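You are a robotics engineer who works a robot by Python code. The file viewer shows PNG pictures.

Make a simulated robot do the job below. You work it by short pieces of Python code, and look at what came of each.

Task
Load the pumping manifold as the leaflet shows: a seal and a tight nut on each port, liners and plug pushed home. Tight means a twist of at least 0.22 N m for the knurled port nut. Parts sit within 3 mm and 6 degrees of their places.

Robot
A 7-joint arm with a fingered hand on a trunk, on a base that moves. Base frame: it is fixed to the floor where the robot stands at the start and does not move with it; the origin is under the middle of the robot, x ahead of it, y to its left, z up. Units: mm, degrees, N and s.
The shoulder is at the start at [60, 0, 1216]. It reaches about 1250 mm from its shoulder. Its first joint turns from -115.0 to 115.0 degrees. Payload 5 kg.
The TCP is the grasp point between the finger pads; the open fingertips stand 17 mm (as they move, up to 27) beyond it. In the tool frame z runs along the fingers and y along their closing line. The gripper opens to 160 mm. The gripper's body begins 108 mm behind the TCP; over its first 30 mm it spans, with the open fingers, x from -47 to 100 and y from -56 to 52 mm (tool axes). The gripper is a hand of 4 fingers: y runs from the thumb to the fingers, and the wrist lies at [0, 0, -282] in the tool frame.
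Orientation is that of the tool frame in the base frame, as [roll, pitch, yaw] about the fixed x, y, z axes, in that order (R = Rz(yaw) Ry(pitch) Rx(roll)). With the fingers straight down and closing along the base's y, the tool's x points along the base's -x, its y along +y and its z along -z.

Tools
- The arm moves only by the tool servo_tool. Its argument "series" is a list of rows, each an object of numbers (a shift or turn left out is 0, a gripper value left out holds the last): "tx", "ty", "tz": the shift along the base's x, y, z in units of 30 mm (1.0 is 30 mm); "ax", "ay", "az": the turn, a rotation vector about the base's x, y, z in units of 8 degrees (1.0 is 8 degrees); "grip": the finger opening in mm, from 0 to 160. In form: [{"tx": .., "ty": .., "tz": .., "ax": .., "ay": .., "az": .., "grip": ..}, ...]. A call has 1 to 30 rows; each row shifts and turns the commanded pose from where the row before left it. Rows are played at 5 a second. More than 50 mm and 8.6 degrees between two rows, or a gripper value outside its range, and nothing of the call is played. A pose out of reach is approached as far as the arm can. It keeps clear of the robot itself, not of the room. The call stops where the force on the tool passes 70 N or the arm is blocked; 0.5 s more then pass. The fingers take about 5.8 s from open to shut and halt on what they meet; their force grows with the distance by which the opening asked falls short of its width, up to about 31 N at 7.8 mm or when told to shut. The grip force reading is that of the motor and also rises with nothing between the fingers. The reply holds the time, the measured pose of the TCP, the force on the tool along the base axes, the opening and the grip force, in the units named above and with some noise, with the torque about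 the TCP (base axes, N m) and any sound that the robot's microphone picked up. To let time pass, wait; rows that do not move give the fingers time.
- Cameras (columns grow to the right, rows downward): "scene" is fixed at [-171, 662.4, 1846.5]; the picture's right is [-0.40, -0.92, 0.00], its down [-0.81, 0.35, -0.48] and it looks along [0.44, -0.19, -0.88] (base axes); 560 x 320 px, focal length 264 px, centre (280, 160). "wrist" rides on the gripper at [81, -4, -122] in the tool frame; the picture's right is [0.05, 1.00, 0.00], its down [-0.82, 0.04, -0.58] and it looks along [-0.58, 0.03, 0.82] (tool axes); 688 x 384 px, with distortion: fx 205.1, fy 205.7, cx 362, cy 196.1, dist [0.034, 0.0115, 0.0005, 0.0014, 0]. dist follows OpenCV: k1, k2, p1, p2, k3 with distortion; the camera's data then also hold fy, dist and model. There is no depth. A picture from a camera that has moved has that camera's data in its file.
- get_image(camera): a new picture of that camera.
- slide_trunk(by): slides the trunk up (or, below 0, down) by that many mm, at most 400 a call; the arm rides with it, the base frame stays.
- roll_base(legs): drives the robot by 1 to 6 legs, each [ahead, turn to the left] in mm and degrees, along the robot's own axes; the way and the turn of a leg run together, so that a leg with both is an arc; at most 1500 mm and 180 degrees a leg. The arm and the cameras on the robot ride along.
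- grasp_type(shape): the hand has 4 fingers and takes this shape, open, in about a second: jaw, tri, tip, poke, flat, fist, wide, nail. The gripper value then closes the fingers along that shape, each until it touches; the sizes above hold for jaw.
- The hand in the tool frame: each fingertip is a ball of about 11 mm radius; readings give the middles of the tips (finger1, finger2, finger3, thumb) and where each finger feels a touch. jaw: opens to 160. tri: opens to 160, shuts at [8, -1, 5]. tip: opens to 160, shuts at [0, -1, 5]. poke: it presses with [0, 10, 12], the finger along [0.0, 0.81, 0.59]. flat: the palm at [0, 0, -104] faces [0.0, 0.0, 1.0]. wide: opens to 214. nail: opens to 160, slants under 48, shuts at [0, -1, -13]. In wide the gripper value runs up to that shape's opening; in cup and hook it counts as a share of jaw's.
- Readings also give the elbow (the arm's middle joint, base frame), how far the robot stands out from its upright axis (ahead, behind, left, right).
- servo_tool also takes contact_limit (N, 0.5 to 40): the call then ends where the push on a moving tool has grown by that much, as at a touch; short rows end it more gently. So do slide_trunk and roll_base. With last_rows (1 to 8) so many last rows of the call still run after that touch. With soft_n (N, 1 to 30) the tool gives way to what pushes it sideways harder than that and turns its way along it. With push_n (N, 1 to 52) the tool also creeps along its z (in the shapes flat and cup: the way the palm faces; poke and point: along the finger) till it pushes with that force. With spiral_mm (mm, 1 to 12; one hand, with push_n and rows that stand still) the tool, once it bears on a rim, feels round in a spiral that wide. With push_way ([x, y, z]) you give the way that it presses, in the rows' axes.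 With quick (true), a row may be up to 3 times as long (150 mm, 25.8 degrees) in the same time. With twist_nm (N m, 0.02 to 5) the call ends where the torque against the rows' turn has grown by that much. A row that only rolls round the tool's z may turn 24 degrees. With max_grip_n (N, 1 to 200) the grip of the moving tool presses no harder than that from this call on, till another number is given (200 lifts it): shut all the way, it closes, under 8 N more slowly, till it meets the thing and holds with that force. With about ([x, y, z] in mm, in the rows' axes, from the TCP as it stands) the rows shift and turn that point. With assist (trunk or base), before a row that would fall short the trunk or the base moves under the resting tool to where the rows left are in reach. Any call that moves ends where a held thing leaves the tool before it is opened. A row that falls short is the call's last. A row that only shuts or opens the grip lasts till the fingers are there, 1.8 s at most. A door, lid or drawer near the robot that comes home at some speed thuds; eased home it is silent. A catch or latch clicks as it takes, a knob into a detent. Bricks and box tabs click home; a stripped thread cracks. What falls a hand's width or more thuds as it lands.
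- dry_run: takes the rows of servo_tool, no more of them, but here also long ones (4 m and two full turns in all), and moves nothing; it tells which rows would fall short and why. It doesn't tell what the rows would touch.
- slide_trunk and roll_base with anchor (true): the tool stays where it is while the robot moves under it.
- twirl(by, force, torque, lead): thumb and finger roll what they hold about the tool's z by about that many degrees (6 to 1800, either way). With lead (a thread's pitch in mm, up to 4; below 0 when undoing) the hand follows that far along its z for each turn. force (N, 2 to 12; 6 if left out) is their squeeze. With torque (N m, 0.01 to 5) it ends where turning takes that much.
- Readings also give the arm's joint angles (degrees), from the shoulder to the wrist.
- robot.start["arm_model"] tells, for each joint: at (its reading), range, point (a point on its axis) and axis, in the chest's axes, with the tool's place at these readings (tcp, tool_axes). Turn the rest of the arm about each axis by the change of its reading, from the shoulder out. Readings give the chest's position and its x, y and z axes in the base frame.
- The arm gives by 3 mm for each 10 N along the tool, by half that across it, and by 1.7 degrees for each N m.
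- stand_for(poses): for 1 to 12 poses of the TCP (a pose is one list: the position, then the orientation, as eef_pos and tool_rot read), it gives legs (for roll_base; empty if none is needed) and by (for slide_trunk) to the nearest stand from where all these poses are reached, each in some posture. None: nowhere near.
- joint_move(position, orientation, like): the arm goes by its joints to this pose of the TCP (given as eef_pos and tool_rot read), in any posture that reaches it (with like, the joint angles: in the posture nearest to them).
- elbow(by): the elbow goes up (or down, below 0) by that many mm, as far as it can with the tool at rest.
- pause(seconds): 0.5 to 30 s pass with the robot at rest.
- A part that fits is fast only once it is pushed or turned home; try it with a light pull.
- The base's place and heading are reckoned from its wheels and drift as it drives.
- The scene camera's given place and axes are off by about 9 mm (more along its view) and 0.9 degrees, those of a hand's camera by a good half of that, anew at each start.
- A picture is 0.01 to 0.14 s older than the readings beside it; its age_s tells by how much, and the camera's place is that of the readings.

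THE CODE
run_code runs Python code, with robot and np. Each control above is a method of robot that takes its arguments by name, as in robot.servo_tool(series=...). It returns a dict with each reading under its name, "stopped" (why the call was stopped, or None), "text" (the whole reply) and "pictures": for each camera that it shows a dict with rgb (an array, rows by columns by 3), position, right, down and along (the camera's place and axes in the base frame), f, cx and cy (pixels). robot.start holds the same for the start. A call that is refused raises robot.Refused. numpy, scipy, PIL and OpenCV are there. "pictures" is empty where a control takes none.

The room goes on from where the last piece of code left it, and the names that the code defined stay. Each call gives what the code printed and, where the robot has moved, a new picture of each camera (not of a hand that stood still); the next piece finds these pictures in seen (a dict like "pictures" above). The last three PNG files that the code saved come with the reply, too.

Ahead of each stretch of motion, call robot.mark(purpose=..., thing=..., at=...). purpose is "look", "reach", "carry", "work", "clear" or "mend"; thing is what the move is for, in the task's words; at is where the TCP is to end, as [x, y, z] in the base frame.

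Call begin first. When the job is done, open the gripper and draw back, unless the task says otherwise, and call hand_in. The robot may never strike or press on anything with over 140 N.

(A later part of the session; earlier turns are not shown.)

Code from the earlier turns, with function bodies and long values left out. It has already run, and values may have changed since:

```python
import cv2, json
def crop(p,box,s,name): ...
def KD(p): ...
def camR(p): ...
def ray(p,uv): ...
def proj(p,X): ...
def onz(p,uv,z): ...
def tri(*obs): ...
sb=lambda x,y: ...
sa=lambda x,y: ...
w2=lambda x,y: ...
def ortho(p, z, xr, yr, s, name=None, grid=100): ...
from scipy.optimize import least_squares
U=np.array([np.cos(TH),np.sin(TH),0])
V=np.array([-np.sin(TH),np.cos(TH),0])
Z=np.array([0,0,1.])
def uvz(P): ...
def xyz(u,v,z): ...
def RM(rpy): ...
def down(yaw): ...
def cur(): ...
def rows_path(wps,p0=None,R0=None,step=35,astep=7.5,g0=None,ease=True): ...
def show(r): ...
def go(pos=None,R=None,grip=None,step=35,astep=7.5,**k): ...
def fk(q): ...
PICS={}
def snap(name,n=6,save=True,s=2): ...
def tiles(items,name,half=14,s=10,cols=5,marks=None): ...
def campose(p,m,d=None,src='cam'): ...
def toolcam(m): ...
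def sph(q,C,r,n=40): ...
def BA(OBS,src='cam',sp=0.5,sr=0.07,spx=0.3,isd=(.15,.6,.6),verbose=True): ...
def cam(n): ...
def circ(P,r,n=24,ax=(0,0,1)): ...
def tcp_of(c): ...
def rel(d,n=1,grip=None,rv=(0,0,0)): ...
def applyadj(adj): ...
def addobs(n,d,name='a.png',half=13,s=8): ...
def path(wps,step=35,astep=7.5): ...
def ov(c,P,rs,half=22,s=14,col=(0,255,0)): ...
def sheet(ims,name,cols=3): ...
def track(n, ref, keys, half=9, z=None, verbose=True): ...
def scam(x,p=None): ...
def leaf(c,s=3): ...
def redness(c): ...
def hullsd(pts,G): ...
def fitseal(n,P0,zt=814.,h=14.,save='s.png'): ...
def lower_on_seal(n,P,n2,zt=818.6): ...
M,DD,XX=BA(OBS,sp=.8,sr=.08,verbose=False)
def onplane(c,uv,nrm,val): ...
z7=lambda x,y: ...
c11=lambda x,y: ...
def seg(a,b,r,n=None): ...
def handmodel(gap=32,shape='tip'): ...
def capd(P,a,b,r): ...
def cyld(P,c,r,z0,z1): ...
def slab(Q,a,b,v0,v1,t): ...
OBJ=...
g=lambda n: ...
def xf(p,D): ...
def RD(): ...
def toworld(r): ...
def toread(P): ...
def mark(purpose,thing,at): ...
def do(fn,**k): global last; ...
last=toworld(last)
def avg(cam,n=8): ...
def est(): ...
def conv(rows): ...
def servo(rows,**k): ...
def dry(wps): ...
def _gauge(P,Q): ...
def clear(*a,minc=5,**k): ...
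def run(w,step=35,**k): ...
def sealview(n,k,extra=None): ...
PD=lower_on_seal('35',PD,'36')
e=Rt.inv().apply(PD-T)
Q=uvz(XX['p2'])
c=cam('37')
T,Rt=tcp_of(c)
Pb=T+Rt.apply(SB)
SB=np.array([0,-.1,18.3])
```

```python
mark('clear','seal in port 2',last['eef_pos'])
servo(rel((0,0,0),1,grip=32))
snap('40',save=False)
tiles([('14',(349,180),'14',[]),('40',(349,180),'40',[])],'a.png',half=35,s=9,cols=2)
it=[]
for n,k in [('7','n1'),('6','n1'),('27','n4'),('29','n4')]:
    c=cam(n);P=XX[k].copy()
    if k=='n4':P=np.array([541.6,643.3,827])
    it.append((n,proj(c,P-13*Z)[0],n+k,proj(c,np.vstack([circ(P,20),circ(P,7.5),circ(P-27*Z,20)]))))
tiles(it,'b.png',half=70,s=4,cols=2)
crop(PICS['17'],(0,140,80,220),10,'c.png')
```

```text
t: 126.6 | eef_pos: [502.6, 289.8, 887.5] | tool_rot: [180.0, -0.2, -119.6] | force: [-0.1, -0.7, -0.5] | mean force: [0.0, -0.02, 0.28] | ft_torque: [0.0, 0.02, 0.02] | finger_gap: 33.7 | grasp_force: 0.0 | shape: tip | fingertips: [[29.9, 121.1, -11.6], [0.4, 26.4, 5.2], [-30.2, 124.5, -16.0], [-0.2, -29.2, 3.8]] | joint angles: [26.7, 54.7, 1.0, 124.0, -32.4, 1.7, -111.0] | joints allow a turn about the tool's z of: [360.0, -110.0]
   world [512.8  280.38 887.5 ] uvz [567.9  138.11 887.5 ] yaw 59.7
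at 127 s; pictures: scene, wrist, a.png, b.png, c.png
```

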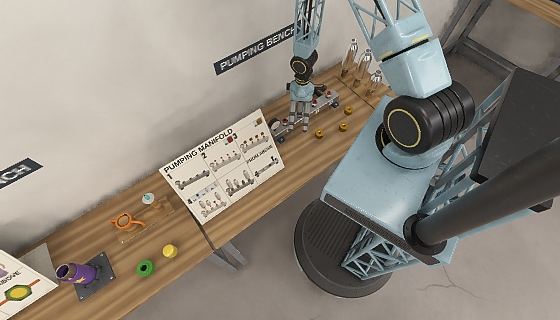

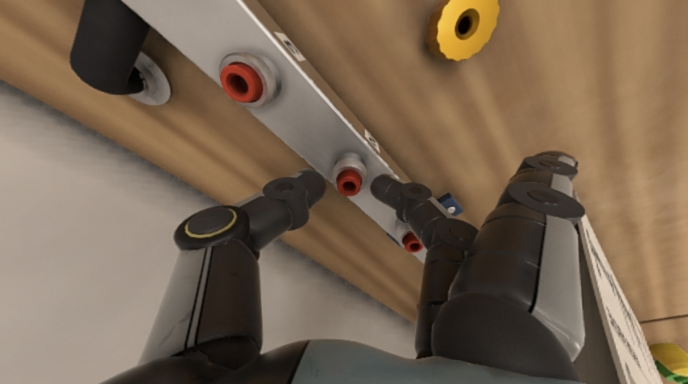

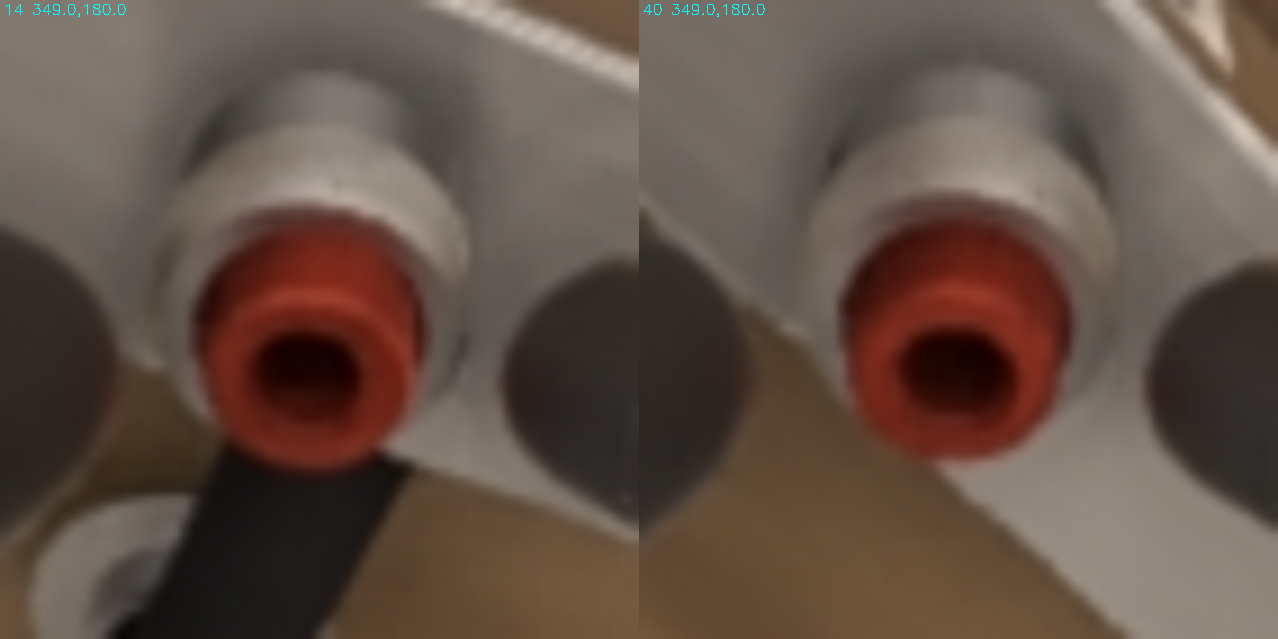

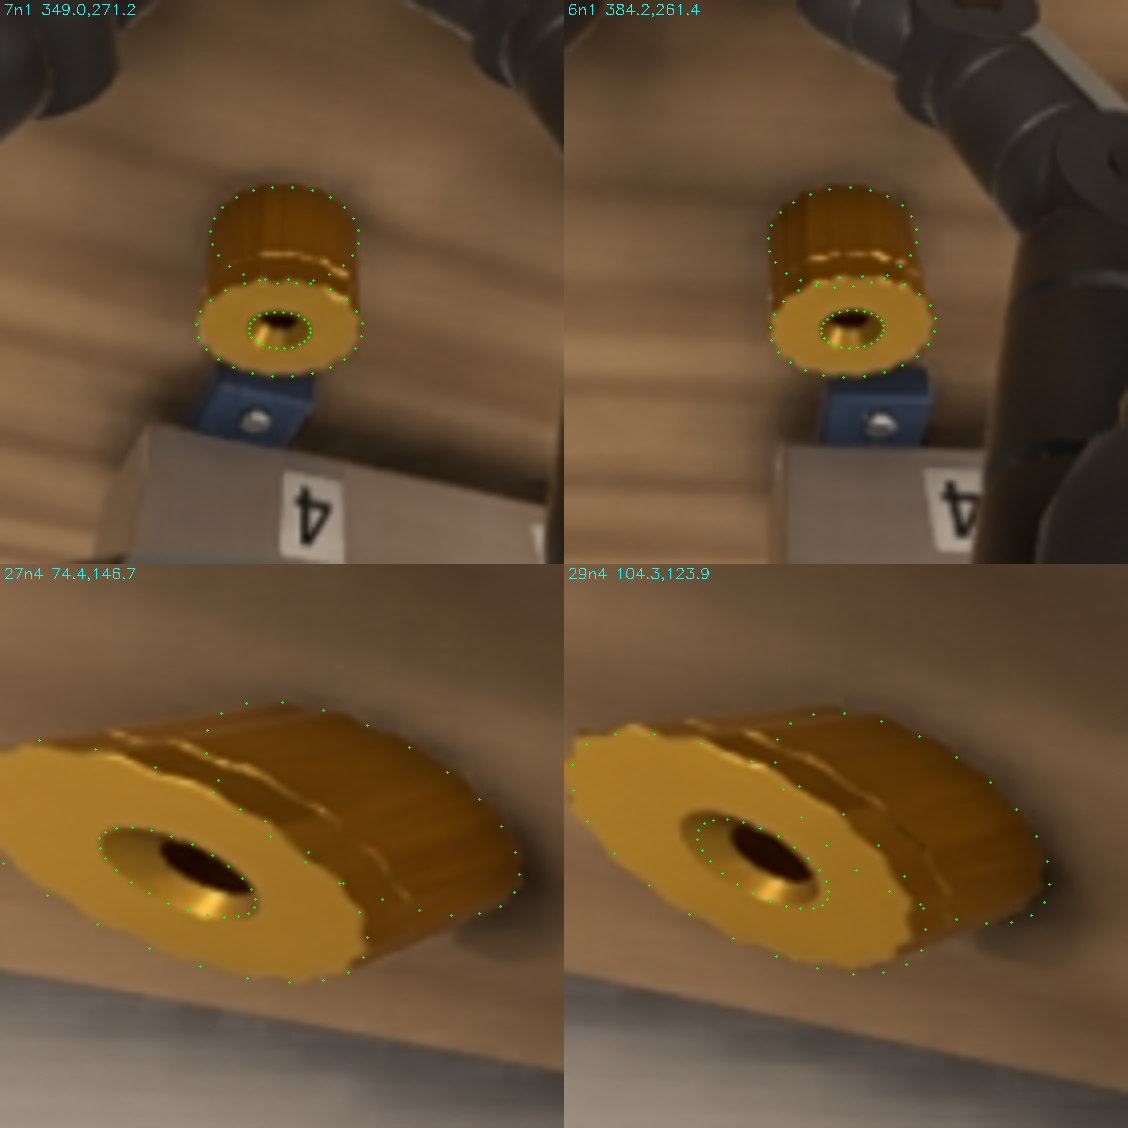

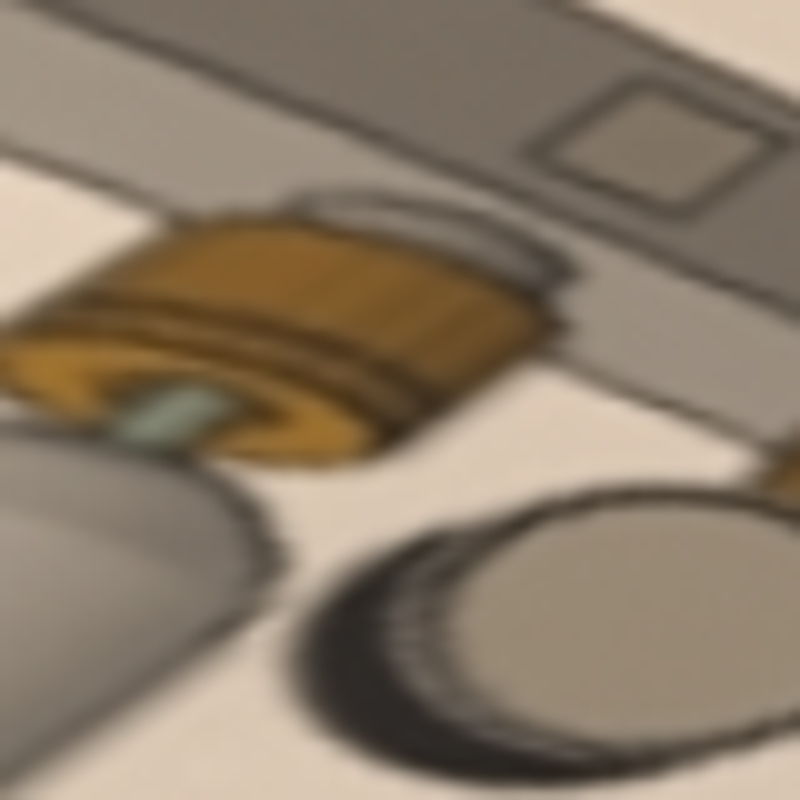

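```python
XX['n4']=np.array([541.6,642.8,827])
def yellow(c):
    f=c.get('rgbf',c['rgb'].astype(float)); return (f[...,0]-f[...,2])/(f[...,0]+f[...,2]+10)
def fitnut(n,P0,zt=827.,h=27.,save='s.png',fitz=False):
    c=cam(n);r=yellow(c);P0=np.array([P0[0],P0[1],zt],float)
    u0=proj(c,P0-h/2*Z)[0]
    from scipy.ndimage import binary_fill_holes
    nl,lab,st,cen=cv2.connectedComponentsWithStats(binary_fill_holes(r>.52).astype(np.uint8))
    k=min([i for i in range(1,nl) if st[i,4]>150],key=lambda i:np.linalg.norm(cen[i]-u0))
    x,y,w,hh=st[k,:4];ys,xs=np.mgrid[max(y-3,0):min(y+hh+3,384),max(x-3,0):min(x+w+3,688)];G=np.c_[xs.ravel(),ys.ravel()].astype(float)
    inner=cv2.erode((lab==k).astype(np.uint8),np.ones((5,5),np.uint8))
    m=np.maximum(np.clip((r[ys,xs].ravel()-.44)/.16,0,1),inner[ys,xs].ravel())
    P0=onz(c,cen[k],zt-h/2)+h/2*Z
    def model(x):
        P=np.array([x[0],x[1],zt]);return np.vstack([circ(P,19.6,32),circ(P-h*Z,19.6,32)])
    s=least_squares(lambda x:1/(1+np.exp((hullsd(proj(c,model(x)),G)-x[2])/.4))-m,[P0[0],P0[1],0])
    P=np.array([s.x[0],s.x[1],zt]);T,Rt=tcp_of(c)
    print('nut',P,uvz(P),'dil',round(s.x[2],2),'TCP',T,'d',P-T,'tool',Rt.inv().apply(P-T))
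    if save: tiles([(n,proj(c,P-10*Z)[0],n,proj(c,np.vstack([circ(P,20),circ(P,7.5),circ(P-h*Z,20)])))],save,half=42,s=6,cols=1)
    return P,T
N=XX['n2'];mark('reach','port nut',np.r_[N[:2],821])
T,_=est()
run([(T+24*Z,None,44,12),(xyz(490,90,915),down(80),58),(np.r_[N[:2]+[8,6],880],down(100),None),(np.r_[N[:2],855],down(100),None,13)],gap=58,skip=('p2',))
snap('41');N,T=fitnut('41',N)
```

```text
clearance {'p1': (24.8, 'f3', 0, 0.0), 'n2': (18.0, 'f2', 3, 1.0)}
every row is in reach
t: 129.4 | eef_pos: [379.7, 118.4, 855.6] | tool_rot: [179.8, 0.0, -79.1] | force: [-0.5, 0.0, 0.3] | ft_torque: [-0.04, 0.02, -0.01] | finger_gap: 57.7 | grasp_force: 0.0 | shape: tip | fingertips: [[30.1, 124.1, -14.0], [0.6, 39.2, 7.1], [-30.2, 124.5, -16.0], [0.1, -41.1, 4.0]] | joint angles: [26.2, 63.5, -22.5, 135.5, -51.2, -26.0, -146.3] | joints allow a turn about the tool's z of: [360.0, -70.0]
   world [387.7  110.59 855.6 ] uvz [403.11   6.47 855.6 ] yaw 100.2
nut [387.8  109.89 827.  ] [403.03   5.78 827.  ] dil -1.2 TCP [388.3  110.48 855.16] d [ -0.49  -0.58 -28.16] tool [ 0.47  0.48 28.17]
at 129 s; pictures: scene, wrist, w_41.png, s.png
```

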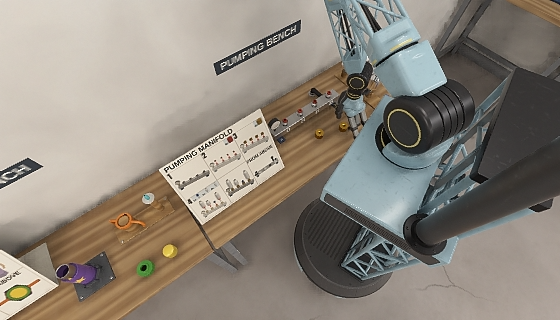

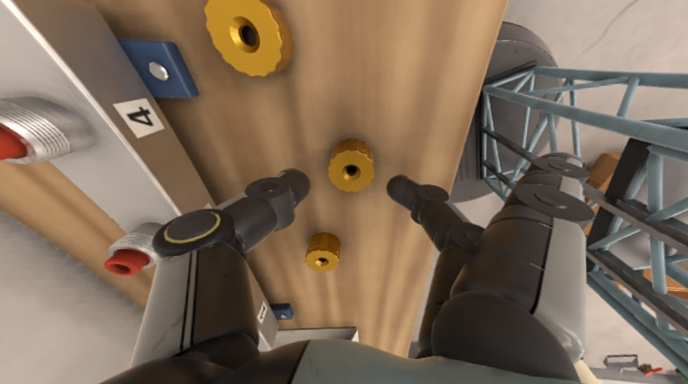

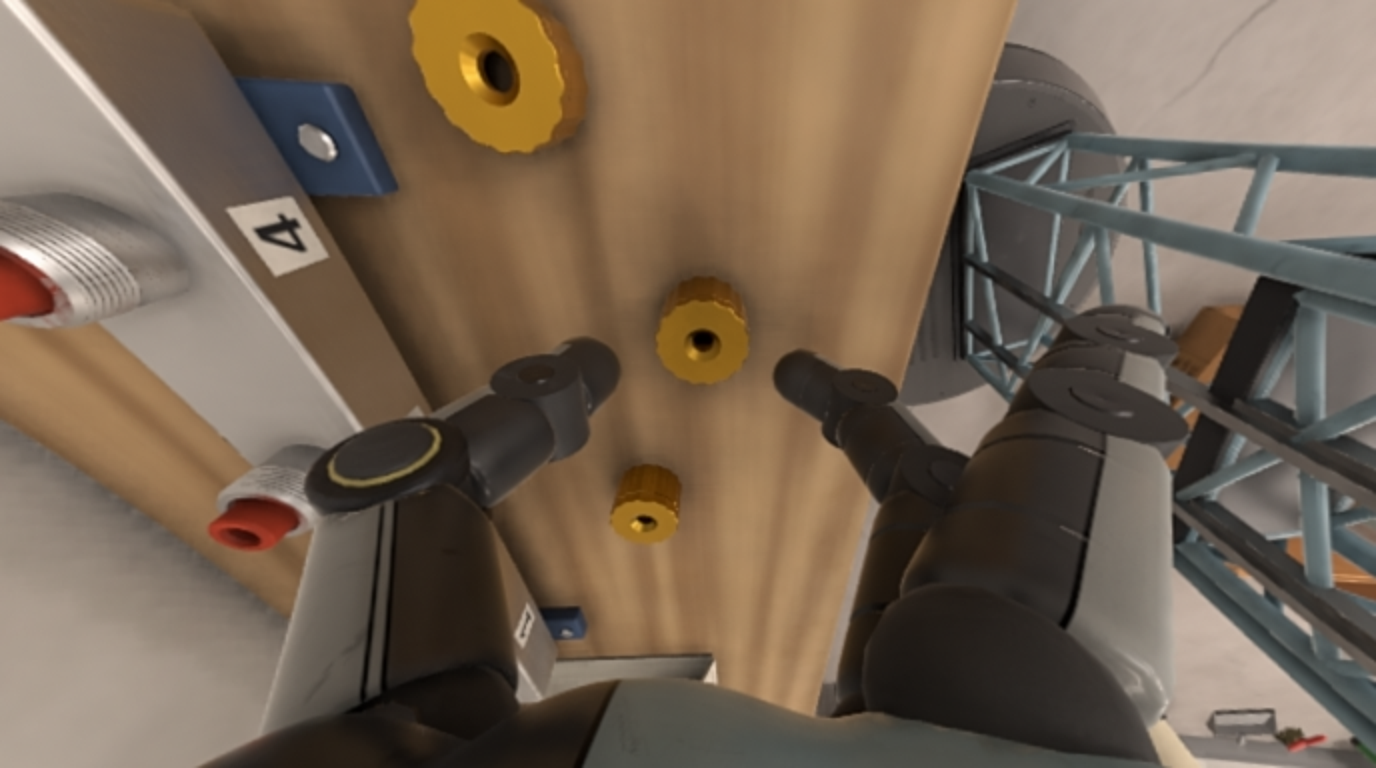

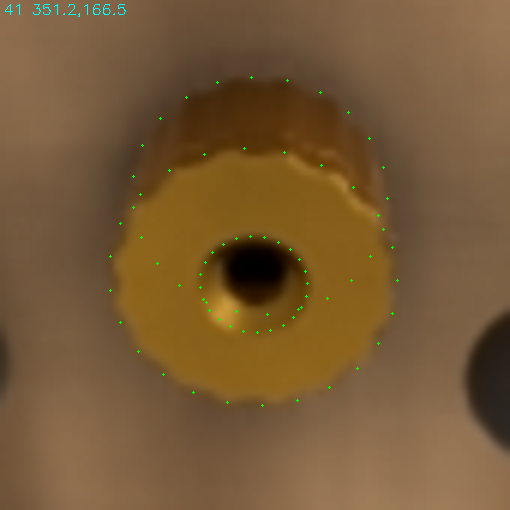

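```python
def lower_on_nut(n,P,n2,zt=821.5):
    T,Rt=tcp_of(cam(n)); d=P-Rt.apply([0,-.5,0])-T; dz=zt-(T[2]+last['eef_pos'][2])/2
    servo(rel((d[0],d[1],dz*.45),1)+rel((0,0,dz*.4),1)+rel((0,0,dz*.15),1))
    snap(n2,save=False); P,T=fitnut(n2,P); return tcp_of(cam(n2))[1].inv().apply(P-T)
e=lower_on_nut('41',N,'42')
if abs(e[0])<1.2 and abs(e[1])<2.5:
    servo(rel((0,0,0),2,grip=0),max_grip_n=14)
    snap('43',save=False);fitnut('43',N,save='a.png')
```

```text
t: 130.5 | eef_pos: [377.9, 116.8, 822.0] | tool_rot: [179.8, 0.0, -79.1] | force: [0.8, -0.1, 0.1] | ft_torque: [-0.04, -0.04, 0.0] | finger_gap: 57.7 | grasp_force: 0.2 | shape: tip | fingertips: [[30.1, 124.1, -14.0], [0.6, 39.2, 7.1], [-30.2, 124.5, -16.0], [0.1, -41.1, 4.0]] | joint angles: [25.4, 68.7, -22.7, 133.1, -48.5, -28.7, -147.0] | joints allow a turn about the tool's z of: [360.0, -70.0]
   world [385.88 109.01 822.  ] uvz [400.94   5.42 822.  ] yaw 100.2
nut [387.08 110.02 827.  ] [402.37   6.08 827.  ] dil -1.11 TCP [385.33 108.48 822.03] d [1.76 1.54 4.97] tool [-1.2  -1.98 -4.98]
at 130 s; pictures: scene, wrist, s.png
```

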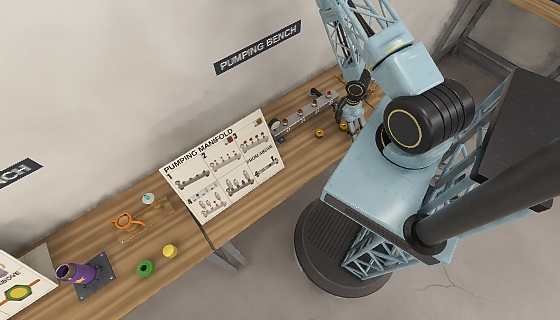

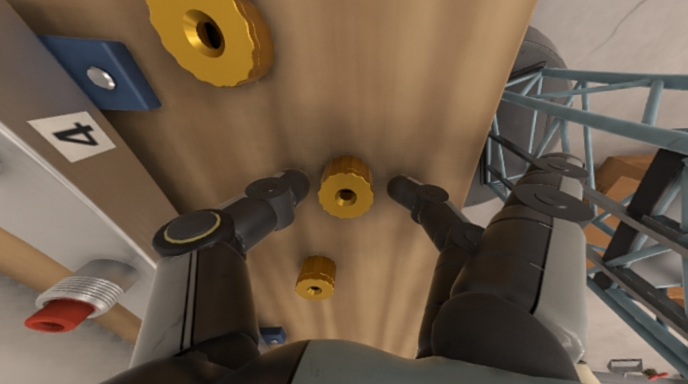

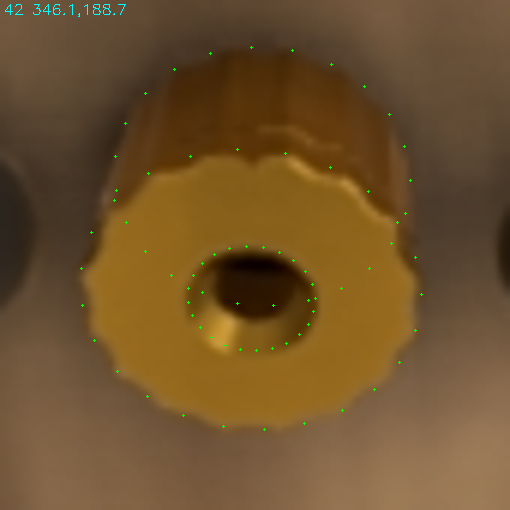

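```python
servo(rel((1.3,1.1,0),1,grip=48)+rel((0,0,0),2,grip=0),max_grip_n=14)
assert 30<last['finger_gap']<42
snap('43',save=False);P,T=fitnut('43',N,save='a.png')
mark('carry','port nut to port 3',XX['p3']+18*Z)
T,_=est();Q=uvz(XX['p3']);OBJ.pop('n2')
heldnut=seg((0,0,2),(0,0,12),20)
run([(T+20*Z,None,None,10),(xyz(440,15,895),down(112),None),(xyz(Q[0]-22,Q[1]-3,925),down(140),None)],gap=38,held=heldnut)
snap('44')
```

```text
t: 132.5 | eef_pos: [378.9, 117.9, 820.9] | tool_rot: [179.8, 0.0, -79.1] | force: [-0.8, 0.3, 1.3] | mean force: [-0.14, 0.28, -0.01] | ft_torque: [0.03, 0.02, 0.0] | finger_gap: 35.9 | grasp_force: 14.3 | shape: tip | fingertips: [[30.4, 105.9, -0.4], [0.2, 26.8, 6.6], [-30.0, 107.6, -1.0], [-1.4, -30.4, 4.8]] | touch: [-, [-0.4, 20.3, 5.8], -, [1.8, -19.8, 4.0]] | joint angles: [25.4, 68.7, -22.6, 132.9, -48.6, -28.5, -146.9] | joints allow a turn about the tool's z of: [360.0, -70.0]
   world [386.89 110.1  820.9 ] uvz [402.2    6.21 820.9 ] yaw 100.2
nut [386.37 111.17 827.  ] [401.98   7.38 827.  ] dil -0.64 TCP [386.14 109.79 821.99] d [0.23 1.38 5.01] tool [-1.32 -0.46 -5.01]
clearance {'p3': (15.2, 'held', 2, 1.0)}
every row is in reach
t: 134.7 | eef_pos: [508.6, 195.7, 927.2] | tool_rot: [-179.7, 0.3, -39.5] | force: [0.0, -0.2, -1.6] | ft_torque: [-0.02, 0.0, -0.01] | finger_gap: 35.9 | grasp_force: 14.1 | shape: tip | fingertips: [[30.4, 95.1, 4.8], [0.2, 26.8, 6.6], [-29.4, 94.4, 4.5], [-1.4, -30.4, 4.8]] | touch: [-, [-1.3, 19.9, 6.7], -, [1.3, -19.8, 4.1]] | joint angles: [20.7, 51.7, -18.2, 125.8, -104.9, -15.2, -124.1] | joints allow a turn about the tool's z of: [300.0, -100.0]
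   world [517.59 186.22 927.2 ] uvz [548.14  45.91 927.2 ] yaw 139.8
at 135 s; pictures: scene, wrist, a.png, w_44.png
```

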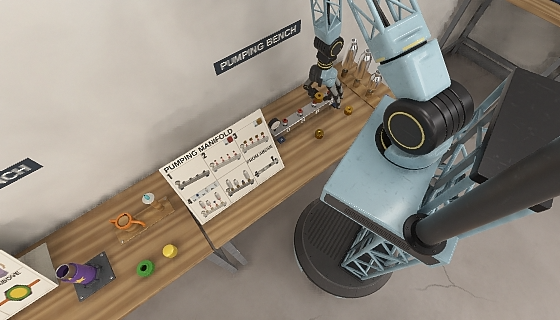

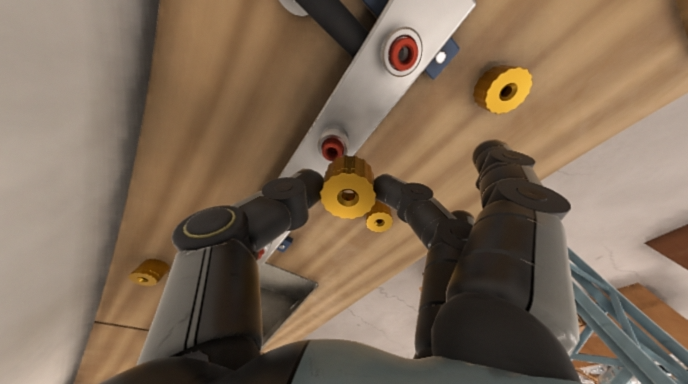

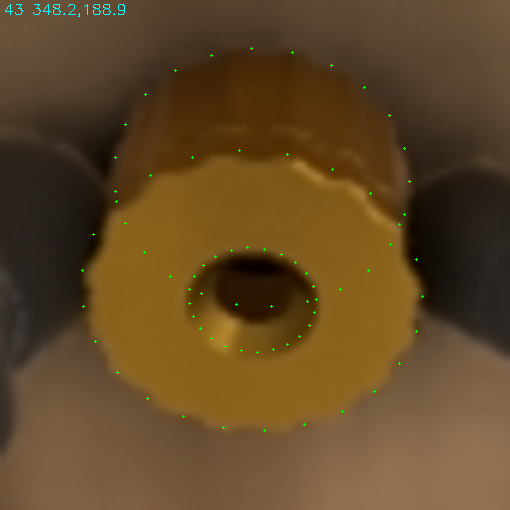

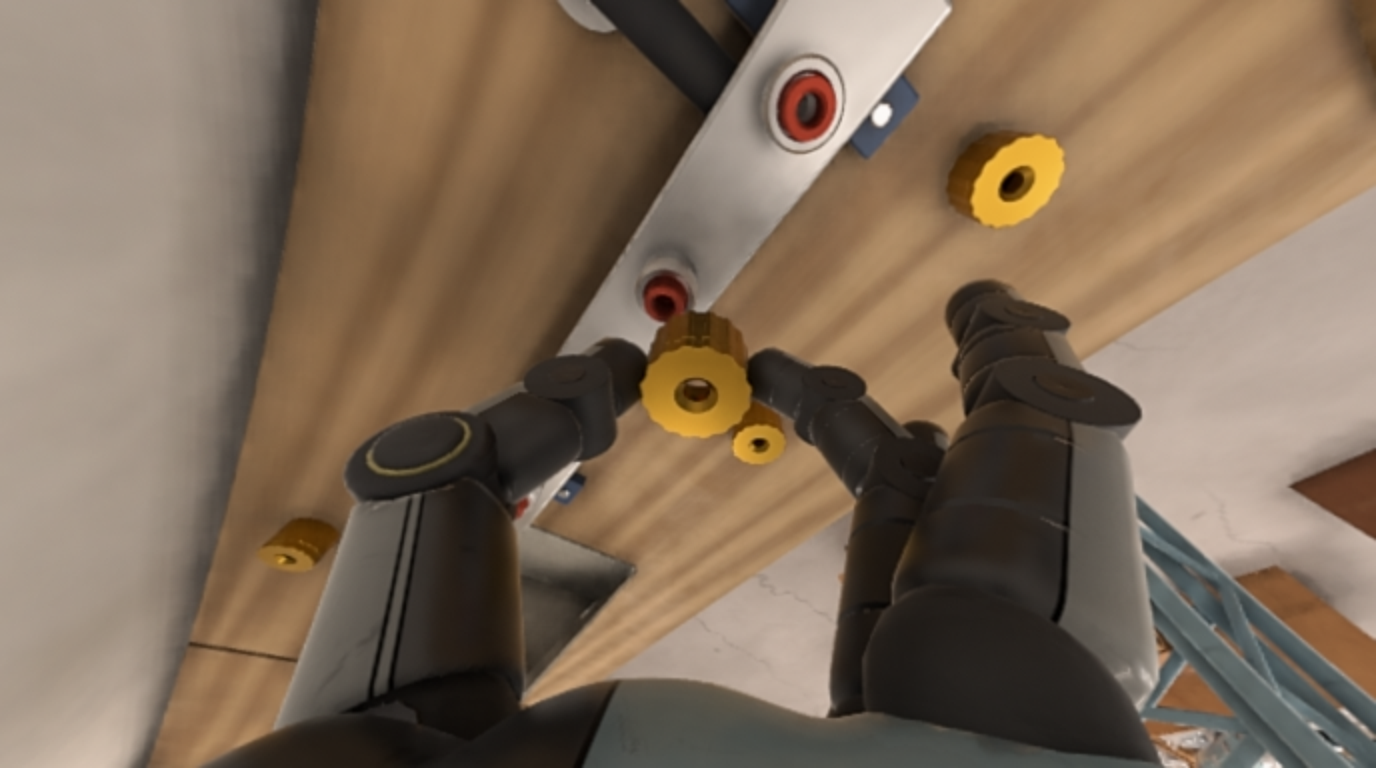

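```python
NT=np.array([-1.3,-.5,-5.0])
def nutview(n,pts):
    c=cam(n);T,Rt=tcp_of(c);Pt=T+Rt.apply(NT);Pb=T+Rt.apply(NT+[0,0,27]);print('TCP',T,'nut bottom',Pb,'tilt',Rt.apply(Z)[:2]*57.3)
    sheet([ov(c,P,r,s=9,half=24) for P,r in pts]+[ov(c,Pt,(7.5,20),s=9,half=24),ov(c,Pb,(20,),s=9,half=24)],'b.png');return Pb
Pb=nutview('44',[(XX['p3']+9*Z,(5,9)),(XX['p3'],(12,)),(XX['p4'],(10,12.5)),(XX['n1'],(7.5,20))])
print(XX['p3']-Pb)
```

```text
TCP [517.72 185.41 929.63] nut bottom [517.03 186.79 907.64] tilt [-0.05  0.43]
[ 18.74   7.71 -37.55]
at 135 s; pictures: b.png
```

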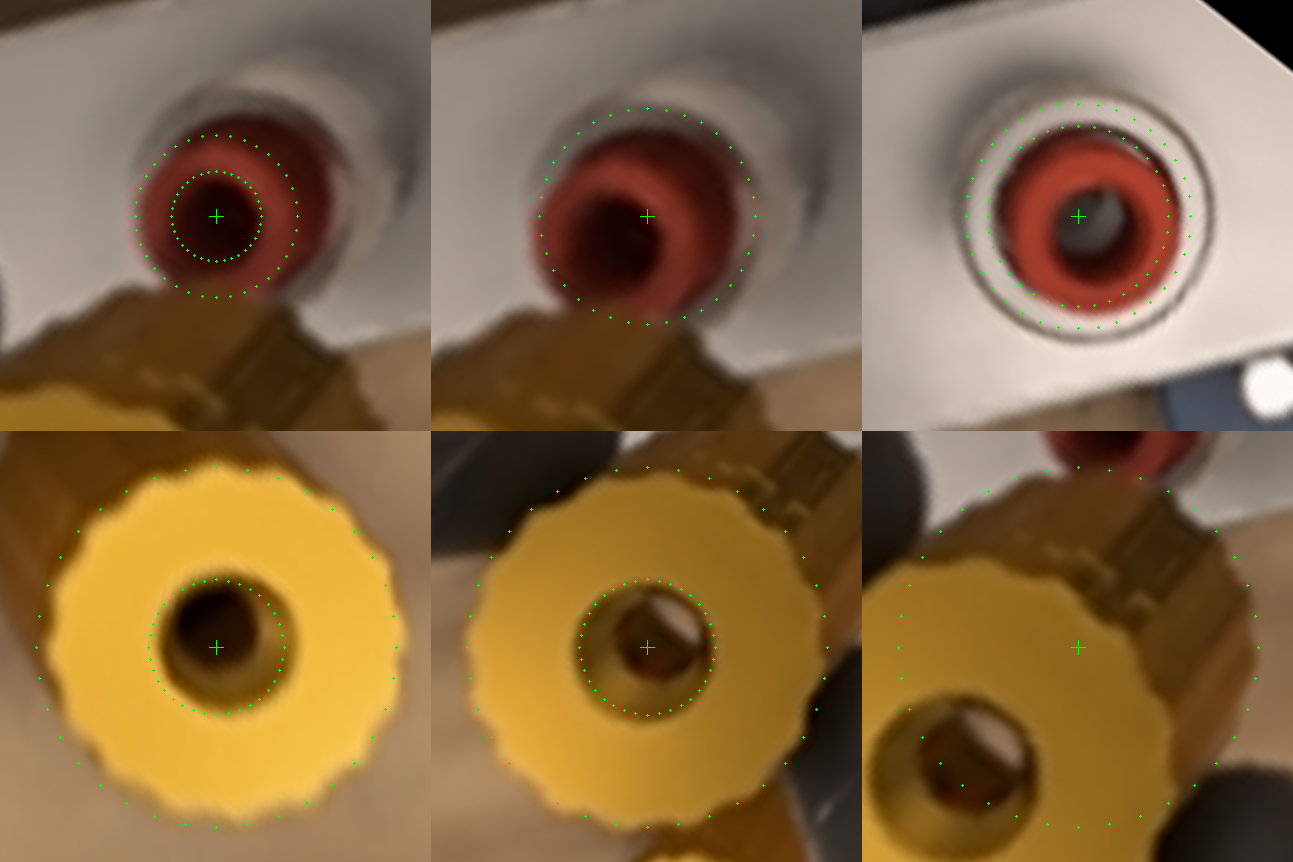

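```python
servo(rel((19.0,6.9,-12),2)+rel((0,0,-11),2))
snap('45',save=False)
Pb=nutview('45',[(XX['p3']-12*Z,(14,)),(XX['p3']-24.5*Z,(14,)),(XX['p4'],(10,12.5)),(XX['n1'],(7.5,20))])
print(XX['p3']-Pb)
tiles([('45',(349,180),'45',[])],'a.png',half=45,s=8,cols=1)
```

```text
t: 135.9 | eef_pos: [527.0, 203.1, 901.7] | tool_rot: [-179.6, 0.3, -39.6] | force: [-0.3, 0.1, -2.1] | ft_torque: [0.0, 0.02, 0.04] | finger_gap: 35.9 | grasp_force: 14.0 | shape: tip | fingertips: [[30.4, 95.1, 4.8], [0.2, 26.8, 6.6], [-29.4, 94.4, 4.5], [-1.4, -30.4, 4.8]] | touch: [-, [-0.8, 19.6, 6.1], -, [0.7, -19.3, 3.8]] | joint angles: [20.3, 55.3, -17.6, 122.1, -104.5, -15.4, -122.8] | joints allow a turn about the tool's z of: [300.0, -100.0]
   world [536.08 193.38 901.7 ] uvz [567.86  48.04 901.7 ] yaw 139.7
TCP [536.9  193.12 902.77] nut bottom [536.2  194.5  880.78] tilt [-0.1  0.4]
[ -0.42   0.   -10.69]
at 136 s; pictures: scene, wrist, b.png, a.png
```

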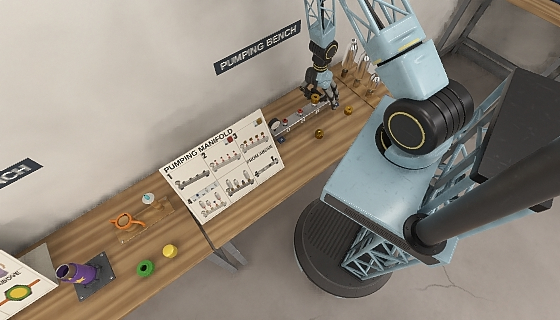

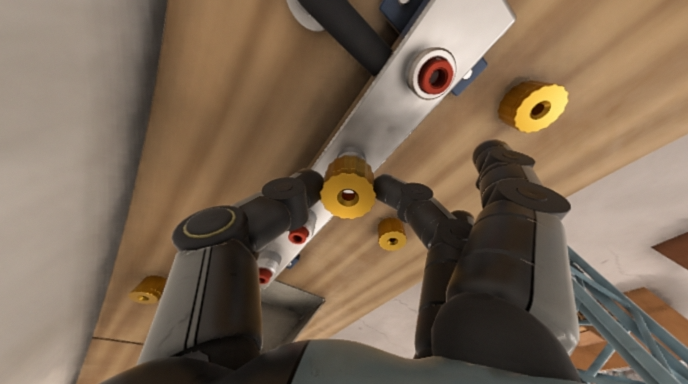

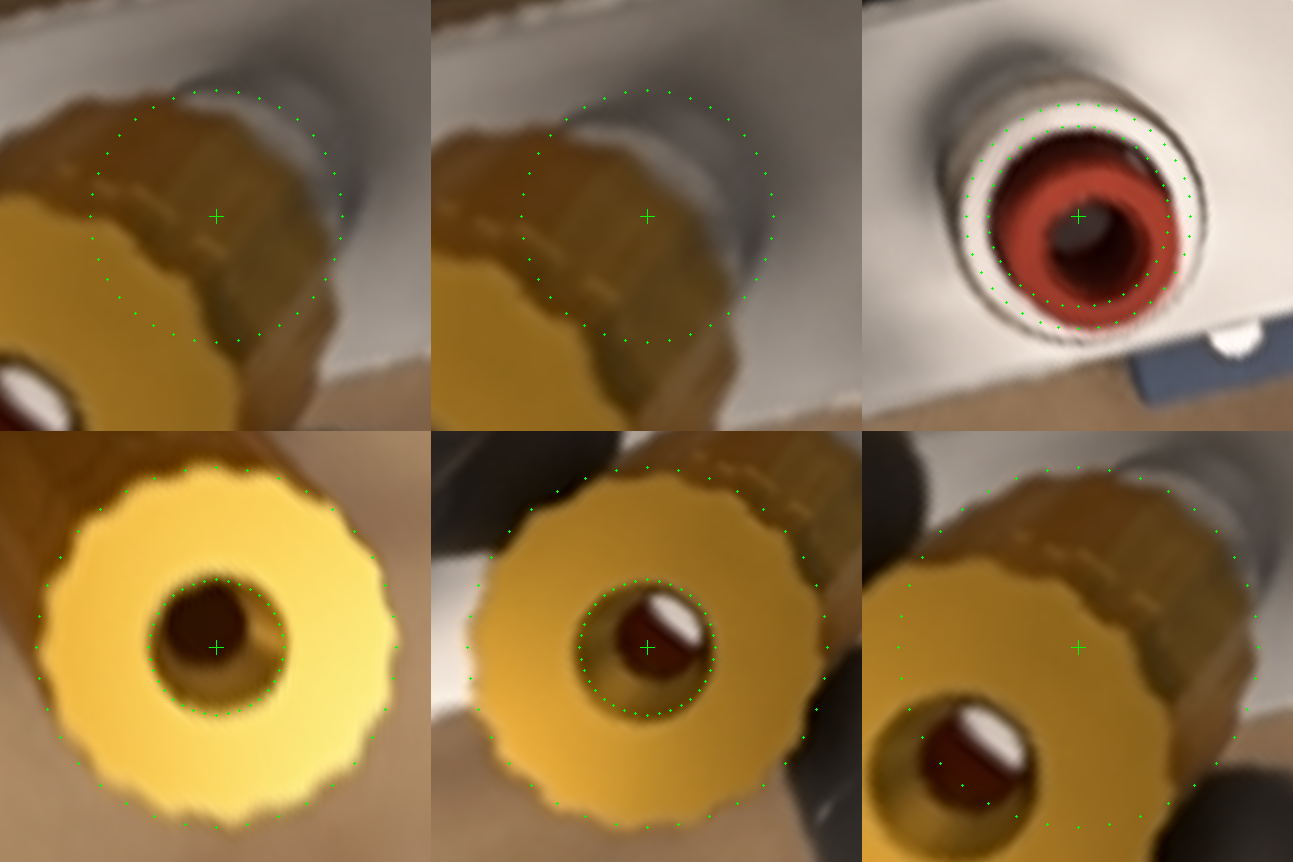

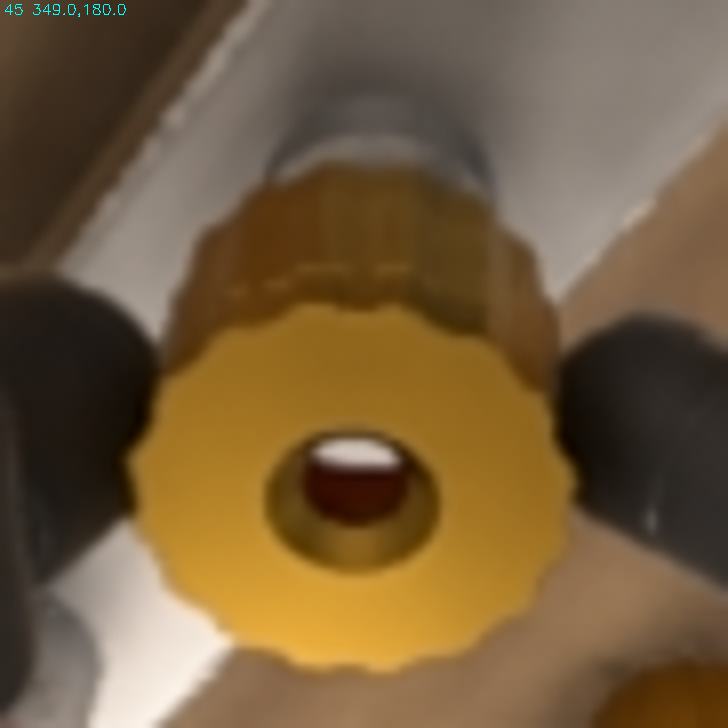

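```python
servo(rel((0,-.5,-7),3)+rel((0,0,-18),18),contact_limit=4)
snap('46',save=False)
Pb=nutview('46',[(XX['p3']-12*Z,(14,)),(XX['p3']-24.5*Z,(14,)),(XX['p4'],(10,12.5)),(XX['n1'],(7.5,20))])
print(XX['p3']-Pb)
```

```text
t: 139.1 | eef_pos: [526.2, 204.1, 886.7] | tool_rot: [-179.6, 0.3, -39.6] | force: [3.2, -2.0, -1.8] | ft_torque: [-0.06, -0.01, -0.01] | finger_gap: 35.9 | grasp_force: 14.5 | shape: tip | fingertips: [[30.4, 95.1, 4.8], [0.2, 26.8, 6.6], [-29.4, 94.4, 4.5], [-1.4, -30.4, 4.8]] | touch: [-, [-1.6, 20.1, 5.9], -, [2.0, -20.3, 3.1]] | joint angles: [22.4, 56.7, -15.2, 121.3, -102.2, -13.3, -125.6] | joints allow a turn about the tool's z of: [300.0, -100.0] | stopped in row 14: the force on the tool changed by as much as was asked; the commanded pose now lies on the row's line, as far along as the tool got
STOPPED: stopped in row 14: the force on the tool changed by as much as was asked; the commanded pose now lies on the row's line, as far along as the tool got
   world [535.29 194.39 886.7 ] uvz [567.36  49.22 886.7 ] yaw 139.7
TCP [534.77 193.86 886.3 ] nut bottom [534.1  195.21 864.31] tilt [-0.02  0.32]
[ 1.68 -0.71  5.78]
at 139 s; pictures: scene, wrist, b.png
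```

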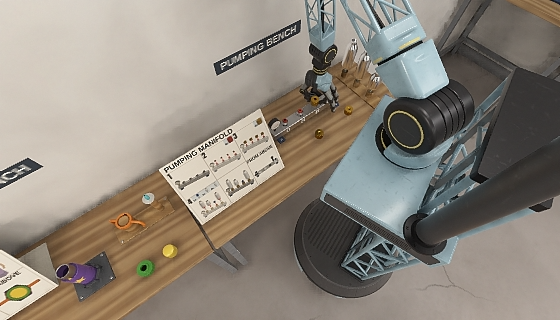

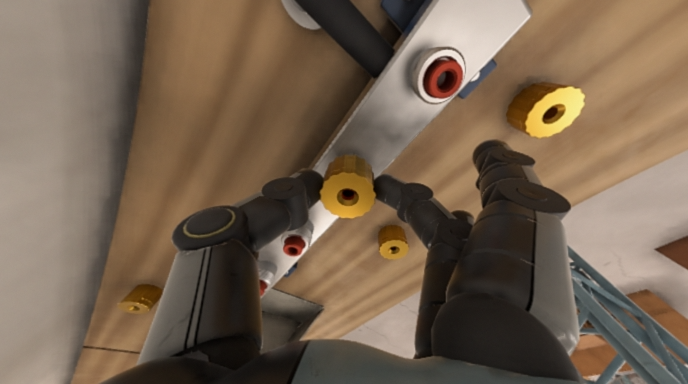

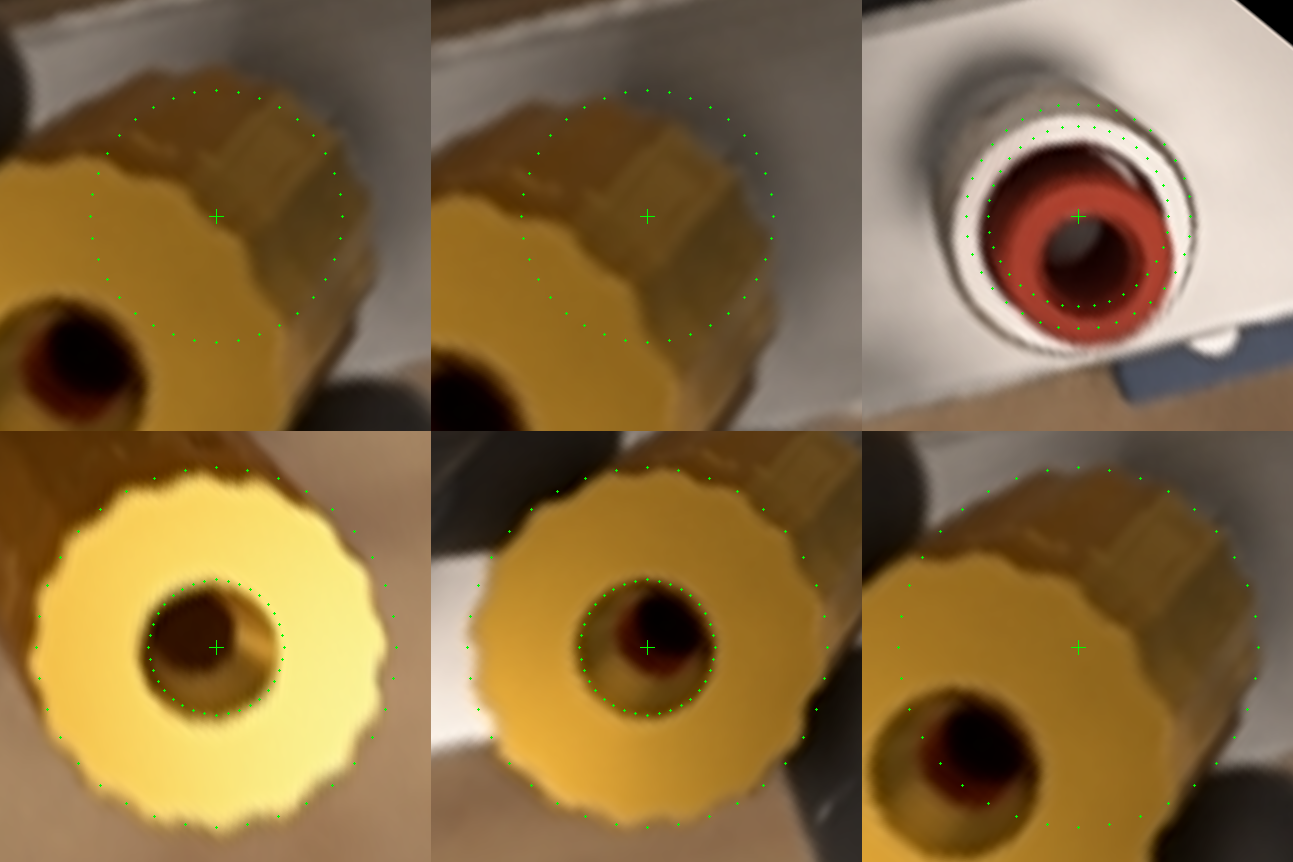

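```python
mark('work','port nut on port 3',last['eef_pos'])
def turn(deg,per=12,pre=None,**k):
    n=int(np.ceil(abs(deg)/per));_,Rt=cur()
    ab=RD().inv().apply(Rt.apply([NT[0],NT[1],0]))
    return servo((pre or [])+rel((0,0,0),n,rv=(0,0,-deg)),about=[float(a) for a in ab],**k)
NT=np.array([-.9,-.5,-5.0])
servo(rel((.75,-.5,0),1)+rel((0,0,0),4),push_n=3)
turn(82,push_n=3,twist_nm=.3)
snap('47',save=False)
Pb=nutview('47',[(XX['p4'],(10,12.5))])
```

```text
t: 140.3 | eef_pos: [526.4, 203.9, 886.4] | tool_rot: [-179.6, 0.3, -39.6] | force: [0.6, -0.1, 1.7] | mean force: [0.47, -0.13, 1.54] | ft_torque: [-0.04, 0.02, 0.0] | finger_gap: 35.6 | grasp_force: 14.6 | shape: tip | fingertips: [[30.4, 95.1, 4.8], [0.2, 26.8, 6.6], [-29.4, 94.4, 4.5], [-1.4, -30.4, 4.8]] | touch: [-, [-2.1, 20.0, 6.4], -, [0.9, -20.4, 4.6]] | joint angles: [22.3, 56.8, -15.3, 121.2, -102.4, -13.5, -125.4] | joints allow a turn about the tool's z of: [300.0, -100.0]
   world [535.49 194.18 886.4 ] uvz [567.5   48.97 886.4 ] yaw 139.7
t: 142.2 | eef_pos: [526.0, 203.6, 886.3] | tool_rot: [180.0, 0.2, -121.5] | force: [0.8, -0.3, 1.3] | ft_torque: [0.01, 0.0, 0.01] | finger_gap: 35.2 | grasp_force: 13.8 | shape: tip | fingertips: [[30.4, 95.1, 4.8], [0.2, 26.8, 6.6], [-29.4, 94.4, 4.5], [-1.4, -30.4, 4.8]] | touch: [-, [-1.7, 18.5, 6.0], -, [2.0, -19.7, 3.8]] | joint angles: [14.2, 59.2, -24.1, 121.4, -94.3, -20.8, -47.7] | joints allow a turn about the tool's z of: [220.0, -180.0]
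   world [535.09 193.89 886.3 ] uvz [567.04  48.79 886.3 ] yaw 57.8
TCP [534.23 192.47 887.62] nut bottom [535.17 193.01 865.62] tilt [0.09 0.12]
at 142 s; pictures: scene, wrist, b.png
```

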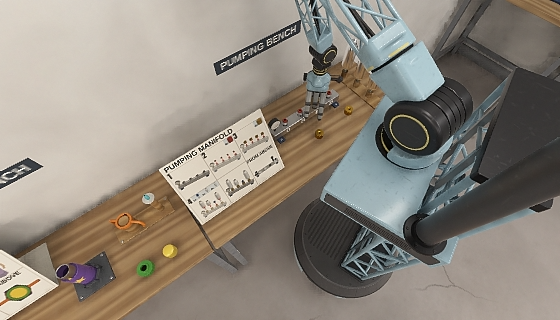

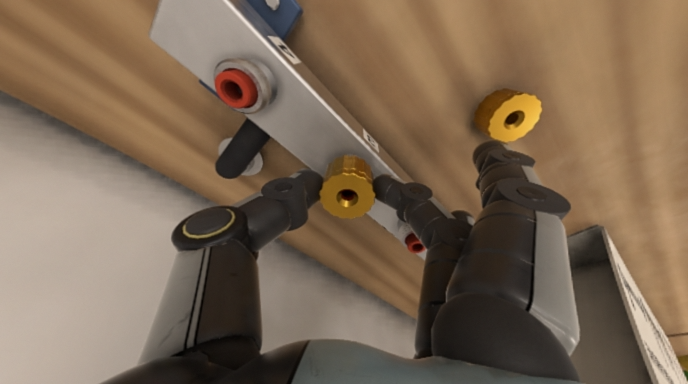

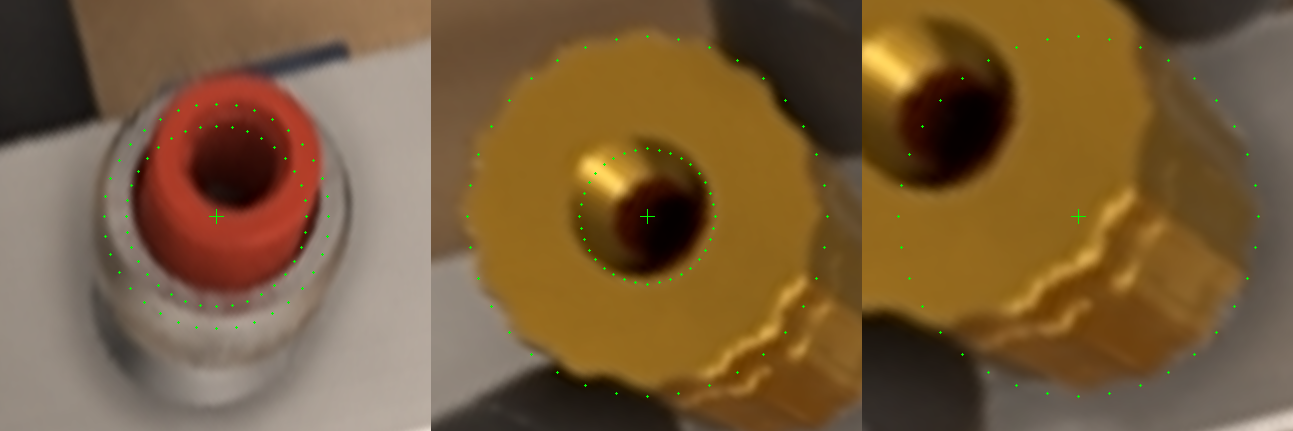

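```python
do(robot.twirl,by=360,force=10,lead=1.5)
snap('48',save=False)
Pb=nutview('48',[(XX['p4'],(10,12.5))])
tiles([('47',(349,185),'47',[]),('48',(349,185),'48',[])],'a.png',half=45,s=7,cols=2)
```

```text
t: 175.6 | eef_pos: [525.9, 203.0, 884.0] | tool_rot: [179.2, 0.5, -121.3] | force: [0.4, 0.9, -0.2] | mean force: [-0.18, -0.21, 0.28] | ft_torque: [0.02, 0.02, -0.02] | finger_gap: 47.4 | grasp_force: 0.1 | shape: tip | fingertips: [[29.5, 121.9, -12.2], [-0.3, 34.1, 5.9], [-30.1, 123.8, -14.5], [-0.9, -37.4, 3.9]] | joint angles: [9.8, 61.6, -29.5, 120.9, -92.6, -26.5, -47.6] | fingers rolled: 360.0 | strokes: 5
   world [534.98 193.29 884.  ] uvz [566.78  48.24 884.  ] yaw 58.0
TCP [535.68 194.23 883.87] nut bottom [536.38 195.01 861.87] tilt [-0.52  0.74]
at 176 s; pictures: scene, wrist, b.png, a.png
```

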